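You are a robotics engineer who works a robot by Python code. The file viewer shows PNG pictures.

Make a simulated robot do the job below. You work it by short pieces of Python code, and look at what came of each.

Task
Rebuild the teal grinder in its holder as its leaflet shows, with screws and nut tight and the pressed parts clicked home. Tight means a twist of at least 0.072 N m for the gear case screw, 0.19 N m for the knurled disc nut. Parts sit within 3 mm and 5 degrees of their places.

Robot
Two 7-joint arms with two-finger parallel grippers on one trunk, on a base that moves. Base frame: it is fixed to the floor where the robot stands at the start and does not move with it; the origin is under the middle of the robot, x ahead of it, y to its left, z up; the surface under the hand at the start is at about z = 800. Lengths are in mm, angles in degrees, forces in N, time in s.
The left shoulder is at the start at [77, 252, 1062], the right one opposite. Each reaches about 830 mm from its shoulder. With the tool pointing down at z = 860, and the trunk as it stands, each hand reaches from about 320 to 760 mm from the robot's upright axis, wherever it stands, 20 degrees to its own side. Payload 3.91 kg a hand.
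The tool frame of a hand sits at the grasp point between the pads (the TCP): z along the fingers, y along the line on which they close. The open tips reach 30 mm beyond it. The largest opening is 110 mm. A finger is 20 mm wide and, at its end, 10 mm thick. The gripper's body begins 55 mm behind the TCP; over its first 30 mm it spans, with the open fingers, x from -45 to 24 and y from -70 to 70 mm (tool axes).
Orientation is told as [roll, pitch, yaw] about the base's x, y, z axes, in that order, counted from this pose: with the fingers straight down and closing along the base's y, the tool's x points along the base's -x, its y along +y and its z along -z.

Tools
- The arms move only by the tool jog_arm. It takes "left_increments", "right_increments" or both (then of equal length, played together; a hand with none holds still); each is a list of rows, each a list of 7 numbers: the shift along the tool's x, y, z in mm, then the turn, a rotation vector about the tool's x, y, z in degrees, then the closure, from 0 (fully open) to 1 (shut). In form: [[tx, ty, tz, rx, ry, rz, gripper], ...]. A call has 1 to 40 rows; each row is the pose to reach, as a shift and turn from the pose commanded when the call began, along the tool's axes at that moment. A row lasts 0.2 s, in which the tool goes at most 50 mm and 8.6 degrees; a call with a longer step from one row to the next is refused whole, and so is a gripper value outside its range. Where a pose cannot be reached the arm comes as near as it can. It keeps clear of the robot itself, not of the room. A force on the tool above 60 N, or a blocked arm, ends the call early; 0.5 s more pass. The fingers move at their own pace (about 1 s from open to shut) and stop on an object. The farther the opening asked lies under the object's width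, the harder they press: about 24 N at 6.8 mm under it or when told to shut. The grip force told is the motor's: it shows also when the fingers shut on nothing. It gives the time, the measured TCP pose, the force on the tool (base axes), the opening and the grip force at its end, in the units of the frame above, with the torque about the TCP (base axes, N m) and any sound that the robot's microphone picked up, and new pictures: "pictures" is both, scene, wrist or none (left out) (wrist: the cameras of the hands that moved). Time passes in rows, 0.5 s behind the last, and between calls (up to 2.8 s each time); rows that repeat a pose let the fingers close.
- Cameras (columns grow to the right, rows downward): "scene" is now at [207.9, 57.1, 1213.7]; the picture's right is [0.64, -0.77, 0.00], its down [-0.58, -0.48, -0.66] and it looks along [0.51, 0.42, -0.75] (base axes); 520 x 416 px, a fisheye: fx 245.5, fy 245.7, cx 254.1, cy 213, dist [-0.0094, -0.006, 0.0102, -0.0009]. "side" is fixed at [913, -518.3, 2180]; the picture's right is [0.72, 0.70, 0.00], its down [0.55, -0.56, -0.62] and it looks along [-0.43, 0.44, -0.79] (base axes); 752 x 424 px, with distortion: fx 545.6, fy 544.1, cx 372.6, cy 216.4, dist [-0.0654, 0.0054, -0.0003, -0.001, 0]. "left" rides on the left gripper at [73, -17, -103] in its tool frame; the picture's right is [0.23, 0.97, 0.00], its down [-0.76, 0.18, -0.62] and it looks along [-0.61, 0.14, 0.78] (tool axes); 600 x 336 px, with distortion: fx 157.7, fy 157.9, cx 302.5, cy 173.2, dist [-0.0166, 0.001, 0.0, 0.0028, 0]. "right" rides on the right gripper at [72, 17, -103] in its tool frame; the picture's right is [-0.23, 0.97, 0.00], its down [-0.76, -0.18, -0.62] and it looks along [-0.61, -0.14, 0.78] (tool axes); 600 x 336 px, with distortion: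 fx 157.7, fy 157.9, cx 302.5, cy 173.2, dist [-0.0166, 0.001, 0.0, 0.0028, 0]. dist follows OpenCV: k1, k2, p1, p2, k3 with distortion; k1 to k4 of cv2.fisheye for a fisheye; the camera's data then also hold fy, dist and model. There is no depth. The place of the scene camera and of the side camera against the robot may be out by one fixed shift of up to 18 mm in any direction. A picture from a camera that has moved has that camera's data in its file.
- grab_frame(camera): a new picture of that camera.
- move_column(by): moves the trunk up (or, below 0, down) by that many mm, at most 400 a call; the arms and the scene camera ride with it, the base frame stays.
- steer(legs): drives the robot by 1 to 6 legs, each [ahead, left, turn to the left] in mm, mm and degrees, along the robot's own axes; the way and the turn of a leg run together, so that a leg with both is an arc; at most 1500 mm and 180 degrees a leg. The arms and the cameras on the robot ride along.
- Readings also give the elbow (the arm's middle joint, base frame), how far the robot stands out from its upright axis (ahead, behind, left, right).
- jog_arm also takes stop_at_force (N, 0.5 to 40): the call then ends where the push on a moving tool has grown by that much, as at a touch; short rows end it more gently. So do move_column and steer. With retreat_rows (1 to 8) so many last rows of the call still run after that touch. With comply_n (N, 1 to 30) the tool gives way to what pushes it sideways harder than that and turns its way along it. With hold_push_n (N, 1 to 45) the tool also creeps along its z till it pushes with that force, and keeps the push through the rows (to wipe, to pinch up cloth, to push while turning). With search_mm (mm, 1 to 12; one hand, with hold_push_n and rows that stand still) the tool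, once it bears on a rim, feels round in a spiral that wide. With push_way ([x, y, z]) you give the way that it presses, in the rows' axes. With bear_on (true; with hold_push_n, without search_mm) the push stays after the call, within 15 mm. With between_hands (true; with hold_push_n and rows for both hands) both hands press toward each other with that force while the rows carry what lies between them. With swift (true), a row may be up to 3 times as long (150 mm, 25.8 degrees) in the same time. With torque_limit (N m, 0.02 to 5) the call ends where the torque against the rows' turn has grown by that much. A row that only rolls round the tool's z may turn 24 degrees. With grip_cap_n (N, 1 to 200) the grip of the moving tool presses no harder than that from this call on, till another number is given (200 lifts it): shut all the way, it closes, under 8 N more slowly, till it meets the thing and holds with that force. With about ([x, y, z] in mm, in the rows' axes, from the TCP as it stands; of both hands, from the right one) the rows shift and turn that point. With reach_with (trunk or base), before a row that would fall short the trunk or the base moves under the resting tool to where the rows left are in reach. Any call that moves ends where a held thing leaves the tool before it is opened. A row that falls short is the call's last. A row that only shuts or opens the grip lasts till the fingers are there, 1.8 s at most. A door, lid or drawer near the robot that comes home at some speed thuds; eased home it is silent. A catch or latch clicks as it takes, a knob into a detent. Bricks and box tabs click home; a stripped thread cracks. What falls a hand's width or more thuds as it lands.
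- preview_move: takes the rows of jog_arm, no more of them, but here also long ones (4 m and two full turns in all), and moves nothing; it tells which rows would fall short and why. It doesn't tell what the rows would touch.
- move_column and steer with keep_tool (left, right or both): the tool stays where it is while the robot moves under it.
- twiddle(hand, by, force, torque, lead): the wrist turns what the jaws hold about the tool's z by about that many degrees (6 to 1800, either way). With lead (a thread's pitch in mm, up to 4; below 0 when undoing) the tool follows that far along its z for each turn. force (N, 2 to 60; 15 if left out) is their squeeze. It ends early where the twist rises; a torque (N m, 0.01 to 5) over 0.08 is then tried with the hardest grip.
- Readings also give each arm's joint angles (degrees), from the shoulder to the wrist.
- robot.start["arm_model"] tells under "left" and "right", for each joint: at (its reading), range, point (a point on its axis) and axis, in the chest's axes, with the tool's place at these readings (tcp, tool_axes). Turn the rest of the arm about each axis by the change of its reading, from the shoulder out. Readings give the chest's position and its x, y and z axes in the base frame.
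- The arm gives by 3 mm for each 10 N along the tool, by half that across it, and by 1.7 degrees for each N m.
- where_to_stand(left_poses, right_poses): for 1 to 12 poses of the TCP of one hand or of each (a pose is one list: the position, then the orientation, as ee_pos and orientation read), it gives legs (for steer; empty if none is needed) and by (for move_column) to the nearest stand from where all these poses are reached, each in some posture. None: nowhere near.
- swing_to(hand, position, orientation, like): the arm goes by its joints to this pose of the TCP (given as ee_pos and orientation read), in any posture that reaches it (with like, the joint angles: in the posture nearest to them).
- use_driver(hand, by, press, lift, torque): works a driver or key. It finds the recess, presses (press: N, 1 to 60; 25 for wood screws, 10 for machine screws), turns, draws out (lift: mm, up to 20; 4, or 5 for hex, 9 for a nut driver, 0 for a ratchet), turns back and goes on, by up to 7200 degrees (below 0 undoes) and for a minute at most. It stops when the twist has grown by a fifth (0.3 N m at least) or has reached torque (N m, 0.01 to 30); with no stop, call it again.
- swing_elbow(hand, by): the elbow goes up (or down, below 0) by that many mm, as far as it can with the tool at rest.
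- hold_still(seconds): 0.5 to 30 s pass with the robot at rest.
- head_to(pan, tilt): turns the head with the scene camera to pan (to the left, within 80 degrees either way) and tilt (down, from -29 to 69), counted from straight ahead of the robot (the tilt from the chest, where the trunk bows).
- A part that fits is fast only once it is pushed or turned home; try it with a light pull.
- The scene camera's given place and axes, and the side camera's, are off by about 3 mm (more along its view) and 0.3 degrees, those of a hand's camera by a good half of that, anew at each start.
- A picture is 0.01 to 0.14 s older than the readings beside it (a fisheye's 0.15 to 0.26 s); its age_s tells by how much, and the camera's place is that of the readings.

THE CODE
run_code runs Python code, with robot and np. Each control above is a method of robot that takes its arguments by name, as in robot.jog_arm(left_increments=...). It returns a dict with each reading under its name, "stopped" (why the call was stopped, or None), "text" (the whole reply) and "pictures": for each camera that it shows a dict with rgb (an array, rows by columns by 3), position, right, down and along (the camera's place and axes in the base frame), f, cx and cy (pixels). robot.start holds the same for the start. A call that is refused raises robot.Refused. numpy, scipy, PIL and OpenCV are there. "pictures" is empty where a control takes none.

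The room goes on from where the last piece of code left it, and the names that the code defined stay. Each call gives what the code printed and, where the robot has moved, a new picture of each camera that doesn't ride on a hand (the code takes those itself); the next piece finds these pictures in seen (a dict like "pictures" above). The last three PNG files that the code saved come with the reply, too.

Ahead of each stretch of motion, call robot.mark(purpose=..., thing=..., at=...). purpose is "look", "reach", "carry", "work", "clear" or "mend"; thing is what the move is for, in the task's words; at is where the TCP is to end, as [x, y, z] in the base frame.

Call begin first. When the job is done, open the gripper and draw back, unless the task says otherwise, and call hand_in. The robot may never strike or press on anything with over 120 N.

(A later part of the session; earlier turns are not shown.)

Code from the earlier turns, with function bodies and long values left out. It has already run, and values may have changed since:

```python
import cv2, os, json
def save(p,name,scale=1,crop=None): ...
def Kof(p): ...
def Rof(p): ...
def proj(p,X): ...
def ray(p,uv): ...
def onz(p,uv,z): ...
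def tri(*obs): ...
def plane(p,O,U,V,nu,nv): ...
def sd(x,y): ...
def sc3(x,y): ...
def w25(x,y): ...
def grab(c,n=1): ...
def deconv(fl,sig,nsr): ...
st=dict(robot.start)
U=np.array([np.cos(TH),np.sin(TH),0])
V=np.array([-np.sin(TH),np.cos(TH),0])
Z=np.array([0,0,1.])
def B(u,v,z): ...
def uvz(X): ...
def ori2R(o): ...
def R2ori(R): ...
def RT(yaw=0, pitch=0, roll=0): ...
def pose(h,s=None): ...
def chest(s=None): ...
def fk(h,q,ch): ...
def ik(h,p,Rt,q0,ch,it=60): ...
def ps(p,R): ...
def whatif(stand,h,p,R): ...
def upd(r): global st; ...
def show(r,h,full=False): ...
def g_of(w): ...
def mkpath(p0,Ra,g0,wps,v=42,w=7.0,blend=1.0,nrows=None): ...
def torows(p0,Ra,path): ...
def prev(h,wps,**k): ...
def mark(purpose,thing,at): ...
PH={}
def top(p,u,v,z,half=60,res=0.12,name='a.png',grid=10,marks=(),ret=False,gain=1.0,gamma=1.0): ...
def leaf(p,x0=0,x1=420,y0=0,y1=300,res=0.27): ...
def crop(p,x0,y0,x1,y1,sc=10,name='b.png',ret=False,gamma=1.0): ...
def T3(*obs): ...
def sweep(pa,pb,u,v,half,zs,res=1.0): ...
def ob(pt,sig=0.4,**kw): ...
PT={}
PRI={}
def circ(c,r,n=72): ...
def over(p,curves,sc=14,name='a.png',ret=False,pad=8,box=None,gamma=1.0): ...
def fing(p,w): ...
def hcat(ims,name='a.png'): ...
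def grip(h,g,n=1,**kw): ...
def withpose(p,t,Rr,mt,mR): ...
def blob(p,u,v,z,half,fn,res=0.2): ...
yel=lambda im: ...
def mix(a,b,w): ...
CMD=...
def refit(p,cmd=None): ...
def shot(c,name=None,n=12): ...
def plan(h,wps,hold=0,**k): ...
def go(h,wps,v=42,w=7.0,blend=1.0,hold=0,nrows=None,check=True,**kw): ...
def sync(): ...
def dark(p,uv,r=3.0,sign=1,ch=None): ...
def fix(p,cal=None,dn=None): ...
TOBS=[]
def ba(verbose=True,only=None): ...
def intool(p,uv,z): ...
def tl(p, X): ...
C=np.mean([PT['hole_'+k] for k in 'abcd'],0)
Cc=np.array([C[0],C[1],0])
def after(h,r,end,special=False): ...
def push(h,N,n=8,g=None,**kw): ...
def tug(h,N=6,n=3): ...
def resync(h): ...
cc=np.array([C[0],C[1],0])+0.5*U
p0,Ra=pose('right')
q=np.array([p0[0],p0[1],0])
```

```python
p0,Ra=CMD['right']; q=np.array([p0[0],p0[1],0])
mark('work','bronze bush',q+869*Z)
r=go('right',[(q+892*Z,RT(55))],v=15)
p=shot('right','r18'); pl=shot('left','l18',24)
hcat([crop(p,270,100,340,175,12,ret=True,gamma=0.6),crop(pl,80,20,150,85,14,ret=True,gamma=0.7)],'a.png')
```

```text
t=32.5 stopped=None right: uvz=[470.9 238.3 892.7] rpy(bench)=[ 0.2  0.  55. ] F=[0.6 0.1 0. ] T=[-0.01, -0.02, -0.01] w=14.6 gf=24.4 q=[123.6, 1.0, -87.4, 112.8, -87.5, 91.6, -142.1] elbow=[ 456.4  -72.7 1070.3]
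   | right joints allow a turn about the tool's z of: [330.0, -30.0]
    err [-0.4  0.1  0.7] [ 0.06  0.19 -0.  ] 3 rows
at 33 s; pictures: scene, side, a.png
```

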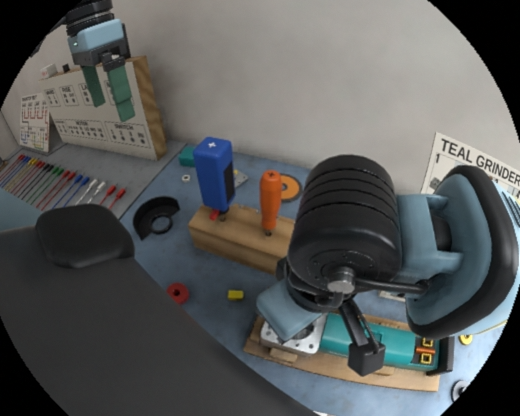

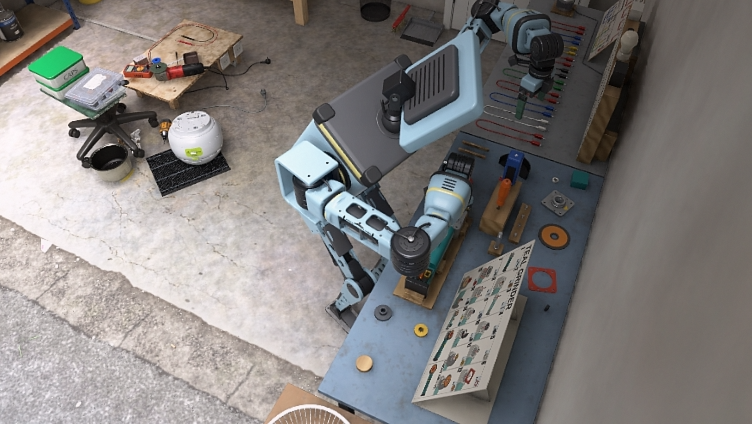

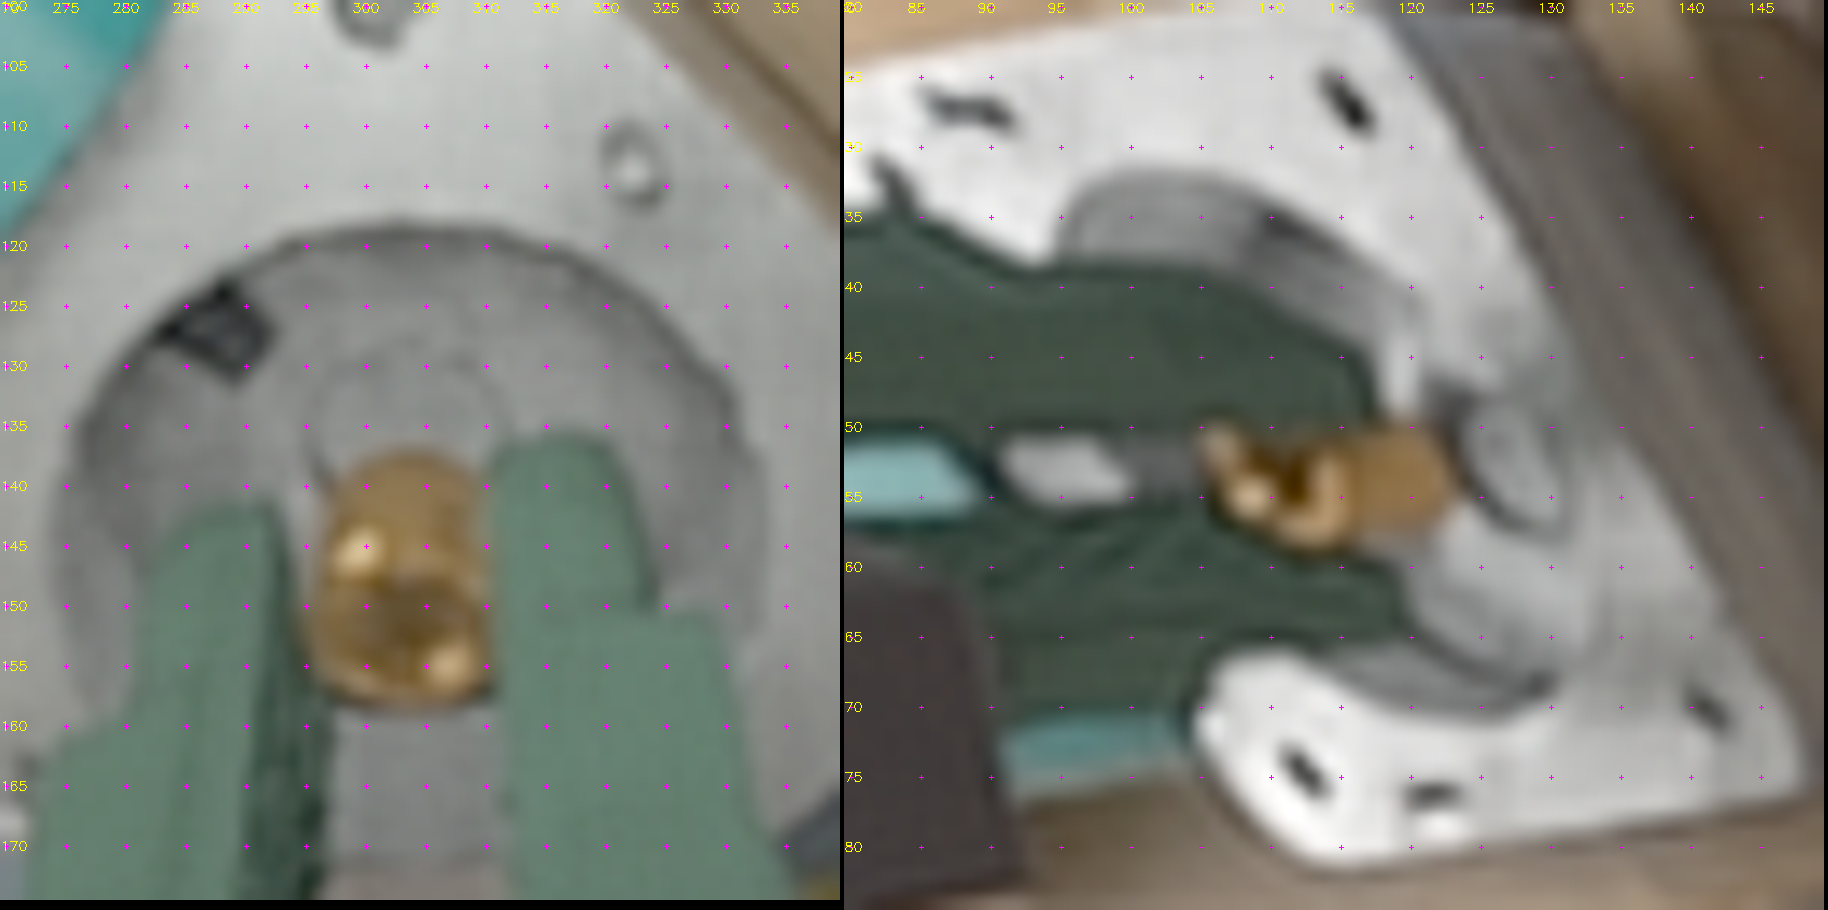

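```python
l18=PH['l18']; r18=PH['r18']
ob('hole_a',0.3,l18=dark(l18,(115.3,26.8),3)); ob('hole_b',0.3,l18=dark(l18,(141.3,70.3),3)); ob('hole_c',0.3,l18=dark(l18,(112.5,74.8),3))
ob('bushh',0.4,l18=(110.6,53.8),r18=(303.5,151.2)); ob('hole_d',0.3,r18=(300.4,99.0)); ba(only=['bushh','hole_a'])
bt=PT['bushh']
hcat([over(q,[circ(bt,8),circ(bt-14*Z,8),circ(bt-16*Z,8)],None,ret=True,pad=3,gamma=0.7) for q in (l18,r18)],'a.png')
p0,Ra=CMD['right']; q=np.array([p0[0],p0[1],0])
r=go('right',[(q+875*Z,RT(55))],v=15)
r=push('right',18,8)
p=shot('right','r19')
r=tug('right',7,4)
p=shot('right','r20')
hcat([crop(PH[n],270,100,340,175,12,ret=True,gamma=0.6) for n in('r19','r20')],'b.png')
```

```text
left [ 0.48  0.33 -0.59  0.05 -0.05 -0.01]; right [-0.94 -1.25  0.85  0.03  0.11 -0.04]; scene [ 6.43  8.58 10.56  0.24  0.12 -0.08]; side [-2.52  4.9   7.07  0.15 -0.01  0.06]; 
bushh [471.3 238.3 866.8] sd [0.7 0.8 1.2] l18[ 0.2 -0.8] r18[-0.3  0.2]
hole_a [439.9 269.4 860.6] sd [0.6 0.7 1.1] s1[-0.2  0.1] d1[0.1 0.1] left0[-0.   0.1] r6[-0.1 -0. ] l6[0. 0.] s6[-0.1 -0.2] r7[ 0. -0.] l18[-0.1 -0.2]
t=33.4 stopped=None right: uvz=[471.9 237.7 875.2] rpy(bench)=[ 0.2  0.  55. ] F=[-0.6 -0.2  0.4] T=[-0.02, -0.02, -0.04] w=14.6 gf=24.3 q=[122.1, 1.0, -89.2, 112.9, -89.7, 90.5, -142.1] elbow=[ 456.2  -73.4 1059.7]
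   | right joints allow a turn about the tool's z of: [310.0, -30.0]
    err [ 0.7 -0.5  0.2] [ 0.06  0.19 -0.  ] 3 rows
t=35.2 stopped=None right: uvz=[471. 238. 869.] rpy(bench)=[ 0.2 -0.3 54.9] F=[-0.9 -1.4 16.6] T=[-0.04, -0.03, 0.02] w=14.6 gf=24.1 q=[121.4, 1.0, -90.0, 112.9, -90.7, 89.9, -142.1] elbow=[ 456.3  -71.8 1055.2]
   | right joints allow a turn about the tool's z of: [310.0, -30.0]
t=36.3 stopped=None right: uvz=[471.2 237.8 872.8] rpy(bench)=[ 0.3 -0.1 54.9] F=[0.  0.3 0.1] T=[-0.01, 0.01, 0.02] w=14.6 gf=23.7 q=[121.7, 0.9, -89.6, 112.8, -90.2, 90.3, -142.1] elbow=[ 455.8  -70.5 1060.3]
   | right joints allow a turn about the tool's z of: [310.0, -30.0]
at 36 s; pictures: scene, side, a.png, b.png
```

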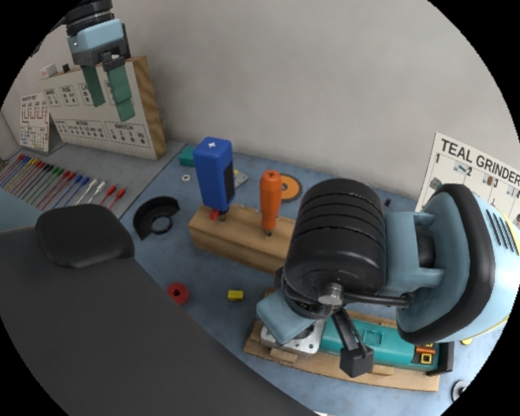

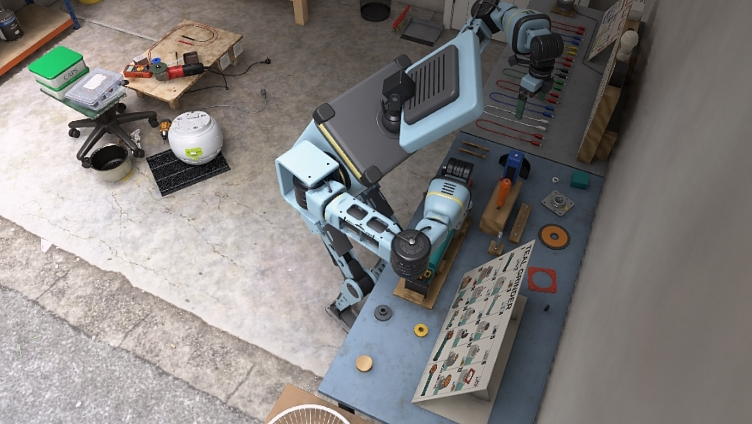

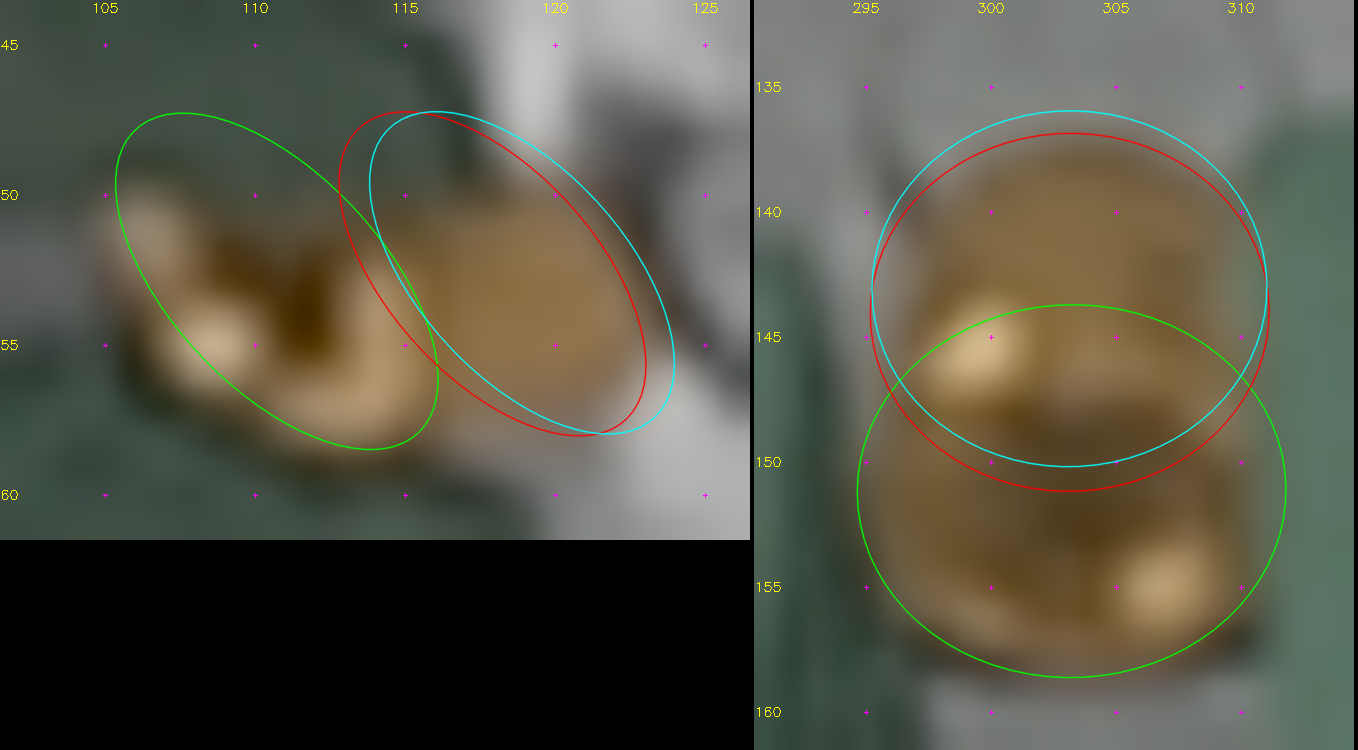

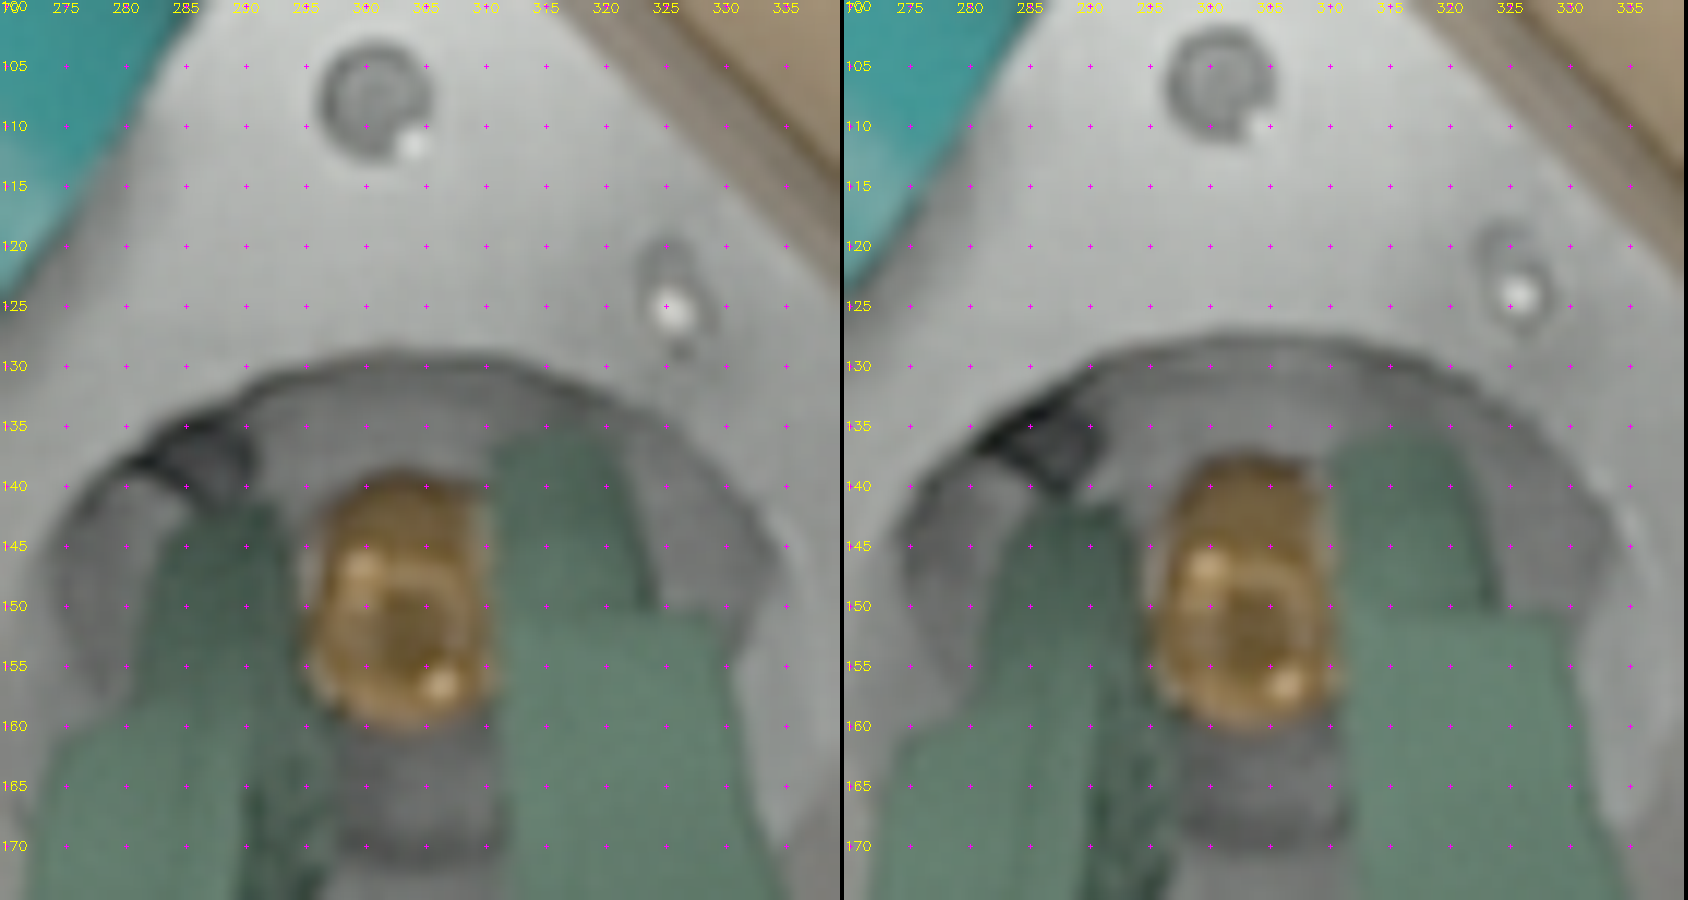

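```python
def holefit(p,name,ks='acd',rad=2.9,show_=False):
    # ring-edge fit of the case's screw holes on the plane of the case top
    out={}
    for k in ks:
        X=PT['hole_'+k]; res=0.2; half=7; n=int(2*half/res)
        q=dict(p); q['rgb']=p['fl'].mean(2).astype(np.float32)
        im=plane(q,X+half*U+half*V,-V*res,-U*res,n,n)
        yy,xx=np.mgrid[:n,:n]; best=None
        for dy in np.arange(-3,3.01,0.1):
            for dx in np.arange(-3,3.01,0.1):
                a=np.linspace(0,2*np.pi,32,endpoint=False)
                def smp(r): return cv2.remap(im,((half+dx+r*np.cos(a))/res).astype(np.float32)[None],((half+dy+r*np.sin(a))/res).astype(np.float32)[None],cv2.INTER_LINEAR)[0]
                sc_=np.sort(smp(rad+0.9)-smp(rad-0.7))[8:].mean()
                if best is None or sc_>best[0]: best=(sc_,dx,dy)
        uv=proj(p,X-best[1]*V-best[2]*U)[0]; out[k]=uv.round(1); ob('hole_'+k,0.35,**{name:uv})
    return out
for n in ['r8','r9','r12','r13','r14','r15','r16','r19']: print(n,holefit(PH[n],n))
ob('bush_in',0.4,r13=(303.3,143.8),r12=(303.3,151.0),r16=(303.5,151.2)); PRI['bush_in']=(np.array([470.8,238.3,846]),[0.3,0.3,50])
ba(only=['bush_in','hole_a','hole_c','hole_d'])
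C=np.mean([PT['hole_'+k] for k in 'abcd'],0); print(uvz(C))
for n in ['r7','r8','r9','r12','r13','r14','r15','r16','r18','r19']: print(n,uvz(tl(PH[n],[0,0,0])[0]),uvz(PH[n]['meas'][0]),PH[n]['dn'].round(2))
```

```text
r8 {'a': array([353.7, 156.3]), 'c': array([252.1, 160.1]), 'd': array([300.2, 104.4])}
r9 {'a': array([355.4, 157.5]), 'c': array([251.6, 162.3]), 'd': array([299.7, 104.7])}
r12 {'a': array([354.9, 157.5]), 'c': array([251.8, 161.6]), 'd': array([300. , 104.3])}
r13 {'a': array([351.1, 149.6]), 'c': array([255.9, 154. ]), 'd': array([300. , 100.8])}
r14 {'a': array([352. , 152.2]), 'c': array([254.3, 156.2]), 'd': array([300. , 102.3])}
r15 {'a': array([352.1, 152.4]), 'c': array([254.4, 156.3]), 'd': array([299.9, 102.6])}
r16 {'a': array([355.1, 157.5]), 'c': array([253. , 161.1]), 'd': array([300.6, 106.5])}
r19 {'a': array([354.7, 159.2]), 'c': array([252. , 163.1]), 'd': array([300.2, 107.6])}
left [ 0.82  0.3  -0.22  0.1  -0.05 -0.04]; right [-0.89 -1.19  0.64  0.04  0.09  0.  ]; scene [ 5.91  8.98 11.12  0.19  0.05 -0.07]; side [-3.67  4.01  7.71  0.19 -0.07  0.05]; 
bush_in [470.8 238.3 846.3] sd [0.3 0.3 1.1] r13[-0.1  0.4] r12[-0.1 -0.2] r16[ 0.2 -0.1]
hole_a [440.6 269.5 859.7] sd [0.4 0.6 1. ] s1[-0.1  0.1] d1[0.1 0.2] left0[-0.1  0.1] r6[-0.4  0. ] l6[0.1 0.2] s6[ 0.1 -0.3] r7[-0.4 -0. ] l18[-0.1 -0.1] r8[ 0.4 -0.3] r9[0.2 0. ] r12[ 0.6 -0. ] r13[-0.1  0. ] r14[0.1 0.1] r15[0.  0.1] r16[-0.2  0. ] r19[ 0.1 -0.2]
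hole_c [502.2 207.1 859.6] sd [0.5 0.5 1. ] s1[-0.  0.] d1[0.1 0. ] left0[-0. -0.] l6[-0. -0.] s6[0.1 0. ] r7[-0.  0.] l18[0.  0.1] r8[0.2 0.3] r9[-0.3 -0.3] r12[-0.2 -0.1] r13[ 0.1 -0.4] r14[ 0.2 -0. ] r15[ 0.  -0.1] r16[0.1 0.4] r19[0.2 0.1]
hole_d [440.  207.5 859.6] sd [0.4 0.5 1.1] s1[-0.2  0.1] d1[0.1 0.2] left0[0.1 0. ] r6[0.3 0. ] l6[-0.  -0.1] s6[-0.1  0. ] r7[0.2 0.1] r18[ 0.2 -0.1] r8[-0.4  0. ] r9[-0.   0.1] r12[-0.1  0.3] r13[ 0.2 -0.1] r14[-0.1 -0. ] r15[-0.1  0. ] r16[-0.  -0.3] r19[-0.2  0. ]
[471.2 238.4 859.7]
r7 [471.5 240.1 906. ] [471.  240.1 906.8] [-0.14  0.13  0.72  0.02  0.03 -0.01]
r8 [471.2 239.3 871.6] [471.5 239.  870.8] [ 0.3   0.28 -0.31  0.02 -0.08  0.1 ]
r9 [471.8 239.7 868. ] [472.1 240.9 867.6] [-0.56 -0.57 -0.67 -0.05  0.04 -0.03]
r12 [471.7 239.7 868.6] [471.5 240.1 868. ] [ 0.17  0.18 -0.56 -0.01 -0.03  0.  ]
r13 [470.8 238.8 883.5] [472.2 238.9 883.9] [ 0.55 -0.68  0.07 -0.04 -0.02 -0.06]
r14 [470.8 239.1 878.7] [470.8 238.4 878.8] [ 0.24  0.16  0.1   0.01 -0.03  0.  ]
r15 [470.5 238.9 878.7] [470.6 238.4 878.6] [-0.19  0.58  0.14  0.04  0.01 -0.01]
r16 [470.8 238.2 870.9] [471.3 238.4 869.9] [-0.05 -0.11 -0.15  0.   -0.    0.04]
r18 [470.4 238.  892.9] [470.9 238.3 892.7] [ 0.18 -0.25 -0.31 -0.02  0.   -0.03]
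r19 [470.2 238.1 869.2] [471. 238. 869.] [ 0.04  0.09  0.13  0.   -0.03  0.05]
at 36 s; pictures: none, as the robot has not moved
```

```python
TOBS[:]=[]
PRI['bush_in']=(np.array([470.8,238.3,848.3]),[0.5,0.5,0.6])
ba(only=['bush_in','hole_a'])
C=np.mean([PT['hole_'+k] for k in 'abcd'],0); print(uvz(C))
p0,Ra=CMD['right']; q=np.array([p0[0],p0[1],0])
mark('work','bronze bush',q+878.5*Z)
r=go('right',[(q+869.5*Z,RT(55))],v=4)
r=grip('right',g_of(22))
r=go('right',[(q+882*Z,RT(55))],v=12)
r=grip('right',1.0)
r=push('right',44,12)
```

```text
left [ 1.09  0.59 -0.67  0.12 -0.04 -0.02]; right [-0.65 -0.25 -0.    0.06  0.07  0.01]; scene [ 5.6   8.14 10.44  0.18  0.05 -0.06]; side [-2.92  3.77  6.1   0.18 -0.05  0.08]; 
bush_in [470.6 238.3 848.2] sd [0.4 0.4 0.6] r13[-0.1  0.4] r12[-0.1 -0.2] r16[ 0.2 -0.1]
hole_a [440.7 269.9 860.8] sd [0.5 0.6 1. ] s1[-0.1  0.1] d1[0.1 0.2] left0[-0.   0.1] r6[-0.4  0. ] l6[0.1 0.1] s6[ 0.1 -0.3] r7[-0.4 -0. ] l18[-0.1 -0.1] r8[ 0.4 -0.3] r9[0.2 0. ] r12[ 0.6 -0. ] r13[-0.1  0. ] r14[0.  0.1] r15[0.  0.1] r16[-0.2  0. ] r19[ 0.1 -0.2]
[471.3 238.9 860.8]
t=37.0 stopped=None right: uvz=[470.2 238.7 868.2] rpy(bench)=[-0.1  0.1 55.5] F=[0.4 0.5 0.2] T=[0.01, 0.01, 0.01] w=14.6 gf=24.4 q=[121.6, 0.6, -90.1, 112.7, -90.6, 90.4, -142.4] elbow=[ 453.9  -69.5 1058.6]
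   | right joints allow a turn about the tool's z of: [310.0, -30.0]
    err [-1.   0.9 -1.3] [-0.12 -0.07  0.5 ] 2 rows
t=37.6 stopped=None right: uvz=[470.1 238.7 868.2] rpy(bench)=[-0.1  0.1 55.5] F=[-0.3  1.2 -0.6] T=[0.03, 0.0, 0.01] w=21.7 gf=0.0 q=[121.7, 0.6, -90.1, 112.8, -90.6, 90.4, -142.3] elbow=[ 453.9  -69.5 1058.6]
   | right joints allow a turn about the tool's z of: [310.0, -30.0]
t=38.7 stopped=None right: uvz=[471.5 238.1 881.1] rpy(bench)=[-0.1  0.  55.5] F=[-0.2 -0.6  0.4] T=[0.02, -0.02, 0.0] w=21.7 gf=0.0 q=[122.7, 0.8, -88.6, 112.8, -89.1, 91.3, -142.4] elbow=[ 459.3  -68.3 1063.9]
   | right joints allow a turn about the tool's z of: [310.0, -30.0]
    err [ 0.3  0.2 -0.9] [-0.03 -0.1   0.5 ] 3 rows
t=39.2 stopped=None right: uvz=[471.4 238.2 881.1] rpy(bench)=[-0.1  0.2 54.8] F=[0.1 0.5 0.4] T=[-0.03, -0.01, 0.01] w=0.0 gf=18.9 q=[122.7, 0.7, -88.6, 112.8, -89.1, 91.3, -141.9] elbow=[ 458.8  -69.1 1067.5]
   | right joints allow a turn about the tool's z of: [310.0, -30.0]
t=41.8 stopped=None right: uvz=[470.5 237.6 877. ] rpy(bench)=[-0.4 -0.2 55. ] F=[-1.9 -4.6 44.3] T=[-0.17, 0.04, 0.01] w=0.0 gf=19.1 q=[122.2, 0.8, -89.0, 112.8, -90.0, 91.0, -142.0] elbow=[ 454.7  -69.  1061. ]
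   | right joints allow a turn about the tool's z of: [310.0, -30.0]
at 42 s; pictures: scene, side
```

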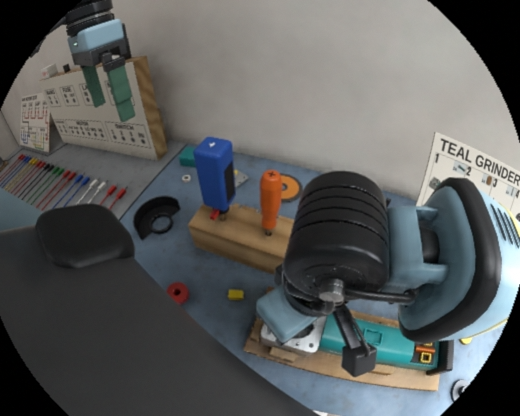

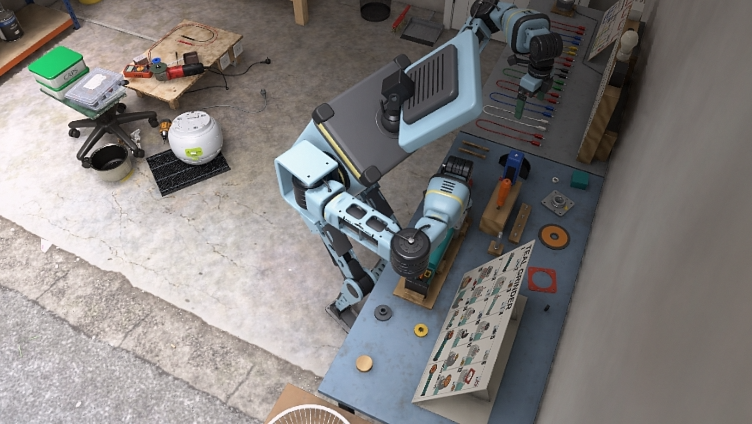

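```python
p=shot('right','r21'); print(holefit(p,'r21'))
ba(False); print(uvz(tl(p,[0,0,0])[0]), uvz(tl(PH['r15'],[0,0,0])[0]))
X=B(630,221,850)
ims=[]
for n,sc,hw,hh in [('s1',14,16,28),('s6',14,20,28),('d1',18,14,20)]:
    q=PH[n]; c=proj(q,X)[0].astype(int); ims.append(crop(q,c[0]-hw,c[1]-hh,c[0]+hw,c[1]+hh,sc,ret=True,gamma=0.8))
hcat(ims,'a.png')
q=PH['right0']; crop(q,465,35,560,95,16,'b.png',gamma=0.8)
```

```text
{'a': array([352.3, 154. ]), 'c': array([255.5, 157.3]), 'd': array([301.2, 104.1])}
[470.3 237.6 878.3] [470.6 238.9 878.6]
at 42 s; pictures: a.png, b.png
```

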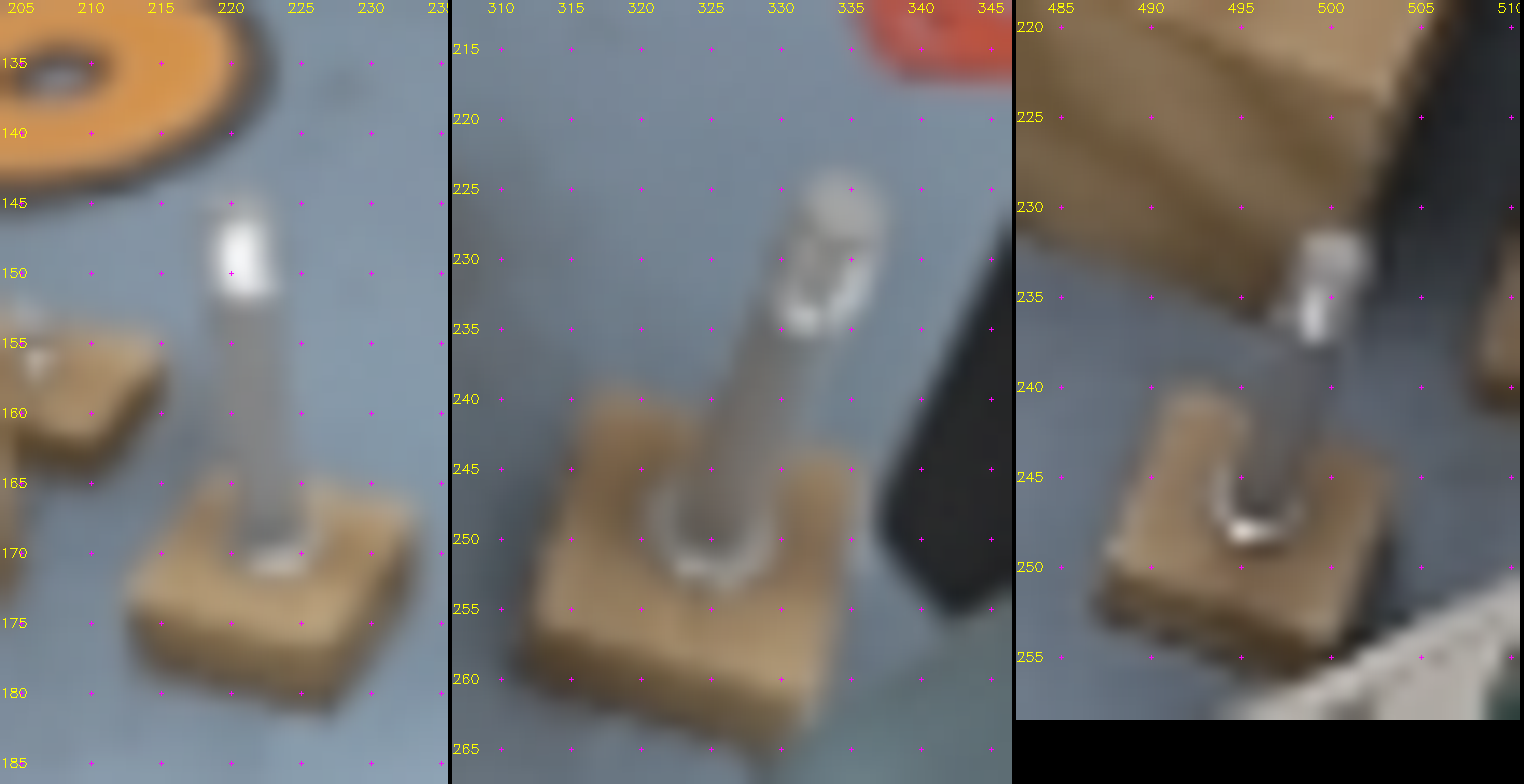

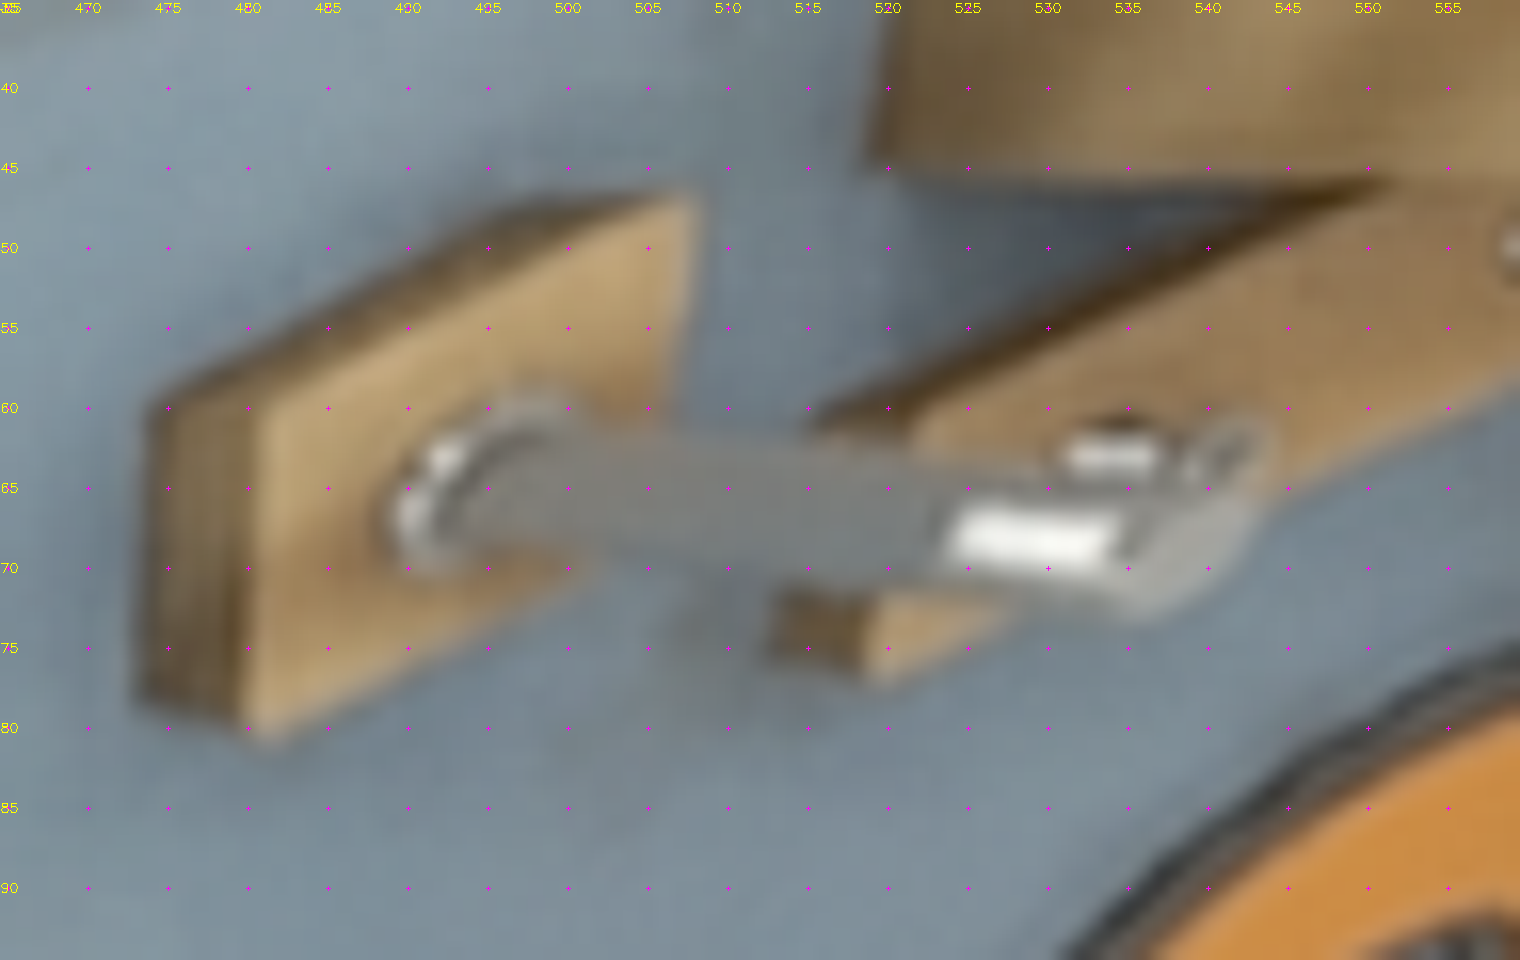

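```python
ob('sp_top',0.4,s1=(220.7,146.3),s6=(334.2,226.5),d1=(500.0,232.8),right0=(538.3,68.8))
ob('sp_col',0.5,s1=(223.2,169.0),s6=(325.0,249.0),d1=(496.0,246.3),right0=(495.5,64.7))
ba(only=['sp_top','sp_col','orange_top','blue_top'])
sp=(PT['sp_top']+PT['sp_col'])/2; q=np.array([sp[0],sp[1],0])
p0,_=pose('right')
wps=[(p0+38*Z,RT(55),1.0),(q+945*Z-45*U,RT(25),g_of(34)),(q+930*Z,RT(15),g_of(34)),(q+900*Z,RT(15),g_of(34))]
print(prev('right',wps+[(q+868*Z,RT(15))]))
mark('reach','spindle',q+868*Z)
r=go('right',wps,v=36,blend=0.8)
p=shot('right','r22')
over(p,[circ(PT['sp_top'],5),circ(PT['sp_col'],7.5)]+fing(p,st['right_gripper_width']),12,box=(255,100,350,195),gamma=0.8)
save(np.rot90(p['rgb'],2),'b.png',2.6)
```

```text
left [ 1.13  0.58 -0.65  0.12 -0.03 -0.02]; right [-0.6  -0.27  0.02  0.08  0.08  0.04]; scene [ 5.5   8.43 10.38  0.14  0.04 -0.06]; side [-2.6   3.63  5.57  0.18 -0.04  0.07]; 
blue_top [ 595.7  409.5 1024.4] sd [1.7 3.3 2.5] scene0[0.3 0.2] side0[-0.  -0.4]
orange_top [598.4 326.  994.3] sd [1.6 1.7 1.9] scene0[0.1 0.2] side0[ 0.  -0.2] left0[-0.   0.1]
sp_col [632.  218.7 820.6] sd [1.1 1.2 1.7] s1[-0.1  0.1] s6[ 0.1 -0.1] d1[ 0. -0.] right0[-0.  0.]
sp_top [631.7 218.9 889.4] sd [1.  1.  1.3] s1[-0.2 -0.2] s6[0.1 0.1] d1[0.1 0. ] right0[-0.1 -0.1]
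every row is in reach
t=44.5 stopped=None right: uvz=[632.4 217.5 899.8] rpy(bench)=[ 0.   0.6 15.1] F=[ 0.1 -0.   0. ] T=[0.0, 0.0, 0.01] w=34.3 gf=0.1 q=[124.3, -4.9, -87.5, 76.0, -88.1, 93.2, -133.2] elbow=[ 463.6  -38.1 1074.1]
   | right joints allow a turn about the tool's z of: [310.0, -30.0]
    err [ 0.5 -1.3 -0.2] [-0.34  0.5   0.1 ] 11 rows
at 44 s; pictures: scene, side, a.png, b.png
```

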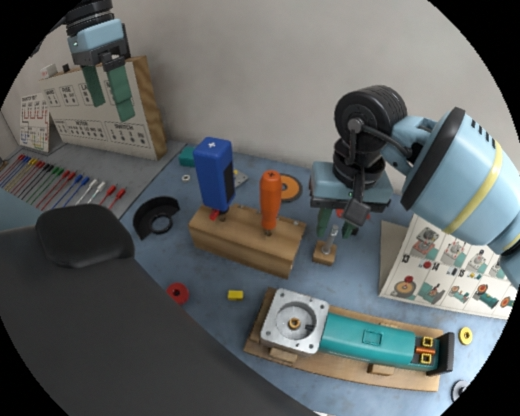

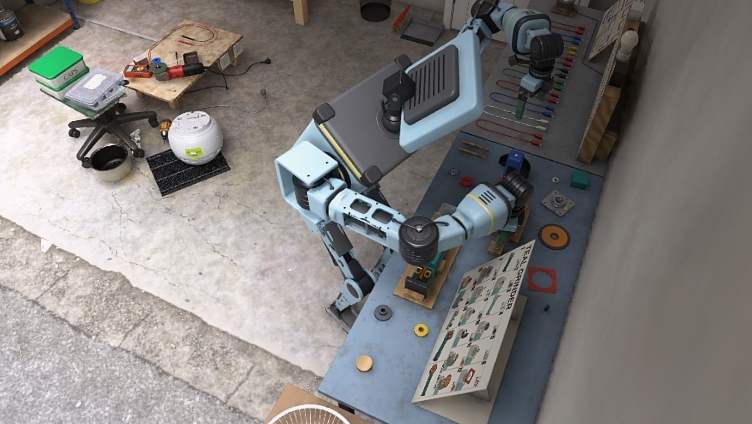

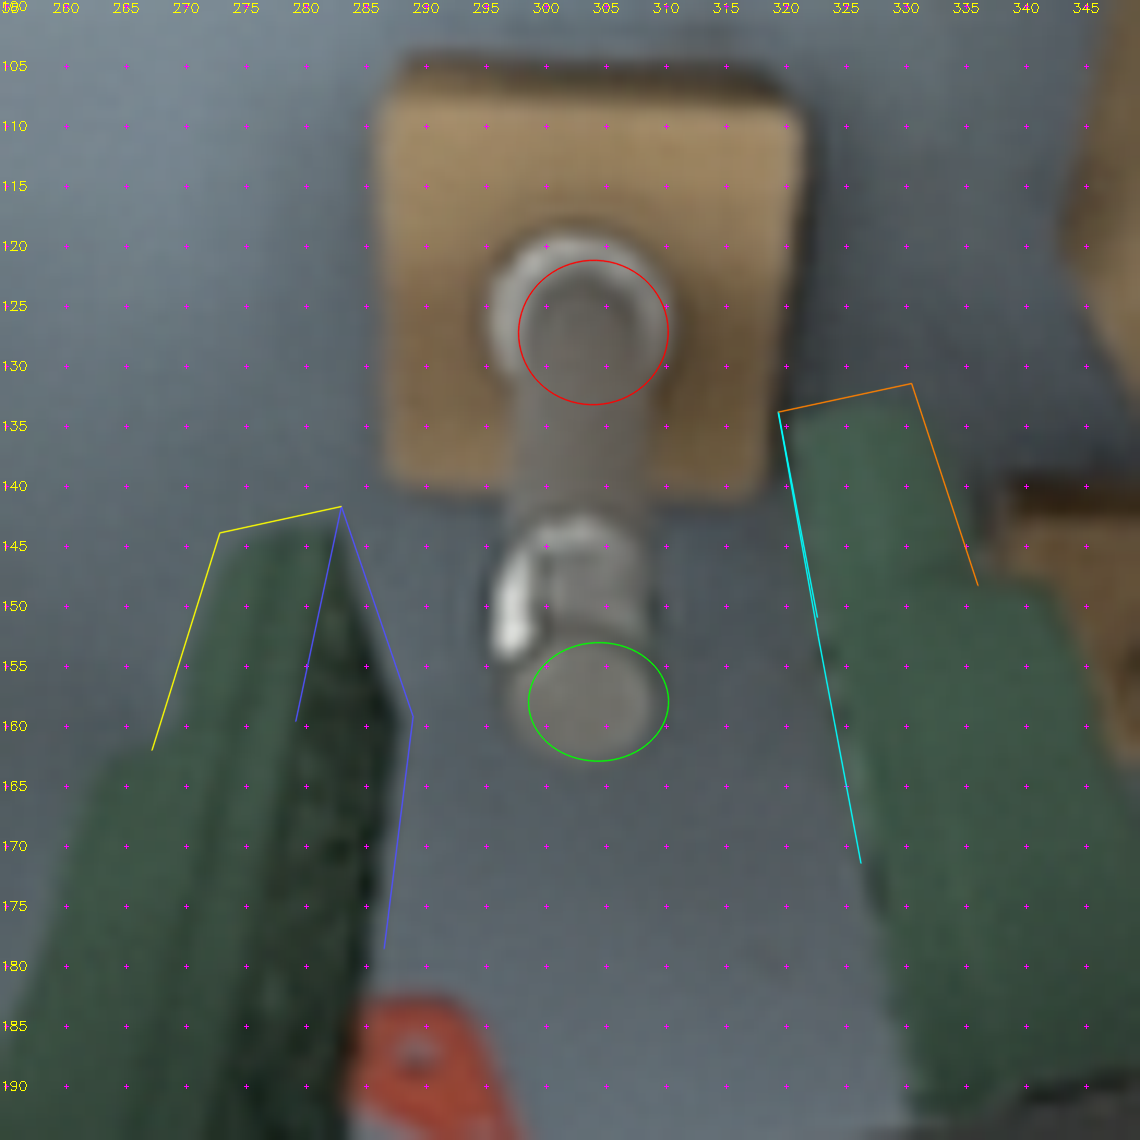

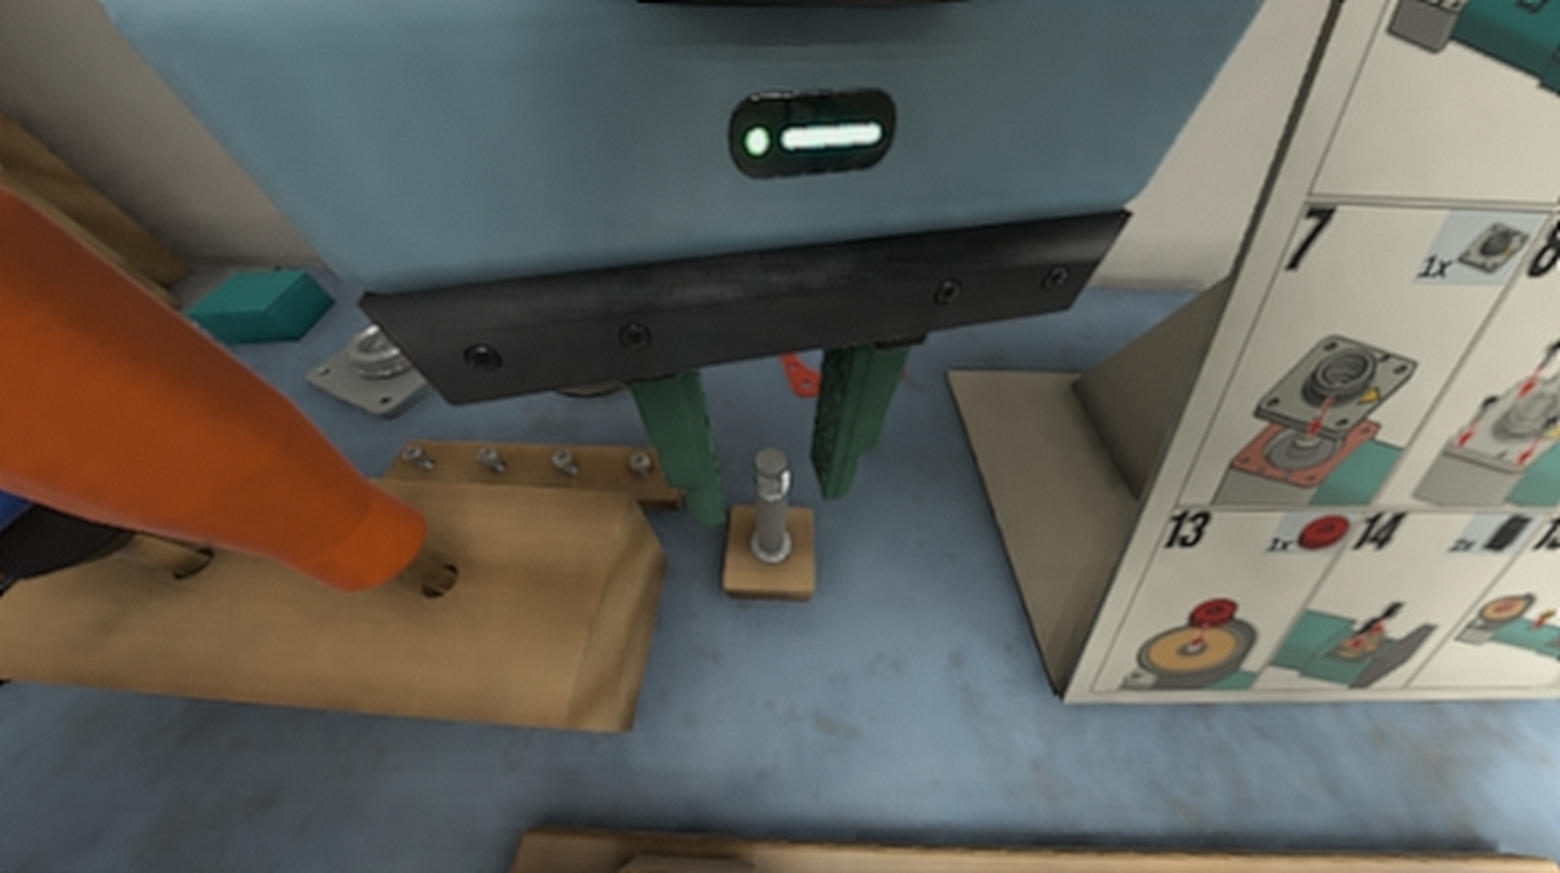

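```python
r22=PH['r22']; s22=shot('scene','s22'); shot('side','d22')
o1=intool(r22,(302.8,158.4),10.5); o2=intool(r22,(303.0,126.2),79.3); print(o1,o2)
p0,Ra=CMD['right']; o=(o1+o2)/2; q=p0+Ra@np.array([o[0],o[1],0]); q[2]=0
r=go('right',[(q+872*Z,RT(15),g_of(28))],v=20)
r=grip('right',1.0)
p=shot('right','r23')
mark('carry','spindle',[C[0],C[1],935])
p0,Ra=CMD['right']
cq=np.array([C[0],C[1],0])
r=go('right',[(p0+32*Z,Ra),(p0+80*Z-15*U,Ra),(cq+955*Z+30*U,RT(35)),(cq+935*Z,RT(40))],v=34,blend=0.8)
p=shot('right','r24'); pl=shot('left','l24',20)
hcat([crop(PH['r23'],270,110,340,195,10,ret=True,gamma=0.8),over(p,[circ(cq+848*Z,8),circ(cq+848*Z,4.3)],10,ret=True,box=(265,100,345,195),gamma=0.8)],'a.png')
crop(pl,50,20,150,85,16,'b.png',gamma=0.7)
```

```text
[ 0.16 -0.38 10.5 ] [ 8.40e-01 -2.00e-02  7.93e+01]
t=45.4 stopped=None right: uvz=[629.8 219.4 872.9] rpy(bench)=[ 0.2  0.2 15.1] F=[ 0.3 -0.5 -0.2] T=[0.0, 0.03, 0.01] w=27.9 gf=0.0 q=[121.8, -4.5, -89.4, 77.1, -90.4, 90.6, -132.6] elbow=[ 461.1  -39.4 1059.3]
   | right joints allow a turn about the tool's z of: [300.0, -30.0]
    err [-1.7  1.3  0.9] [0.05 0.28 0.1 ] 3 rows
t=46.0 stopped=None right: uvz=[629.9 219.2 872.9] rpy(bench)=[ 0.2  0.2 15.1] F=[ 0.2 -0.4  0.3] T=[0.03, -0.01, -0.01] w=11.4 gf=24.5 q=[121.8, -4.5, -89.4, 77.1, -90.4, 90.6, -132.6] elbow=[ 461.1  -39.4 1059.3]
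   | right joints allow a turn about the tool's z of: [300.0, -30.0]
t=48.2 stopped=None right: uvz=[471.2 238.8 935.5] rpy(bench)=[ 0.1  0.1 39.9] F=[0.  0.1 0. ] T=[0.02, -0.01, 0.02] w=11.4 gf=24.2 q=[126.2, 0.4, -82.6, 111.5, -83.3, 95.4, -127.1] elbow=[ 458.5  -67.9 1094.2]
   | right joints allow a turn about the tool's z of: [310.0, -40.0]
    err [-0.1 -0.1  0.5] [-0.03  0.14 -0.1 ] 9 rows
at 48 s; pictures: scene, side, a.png, b.png
```

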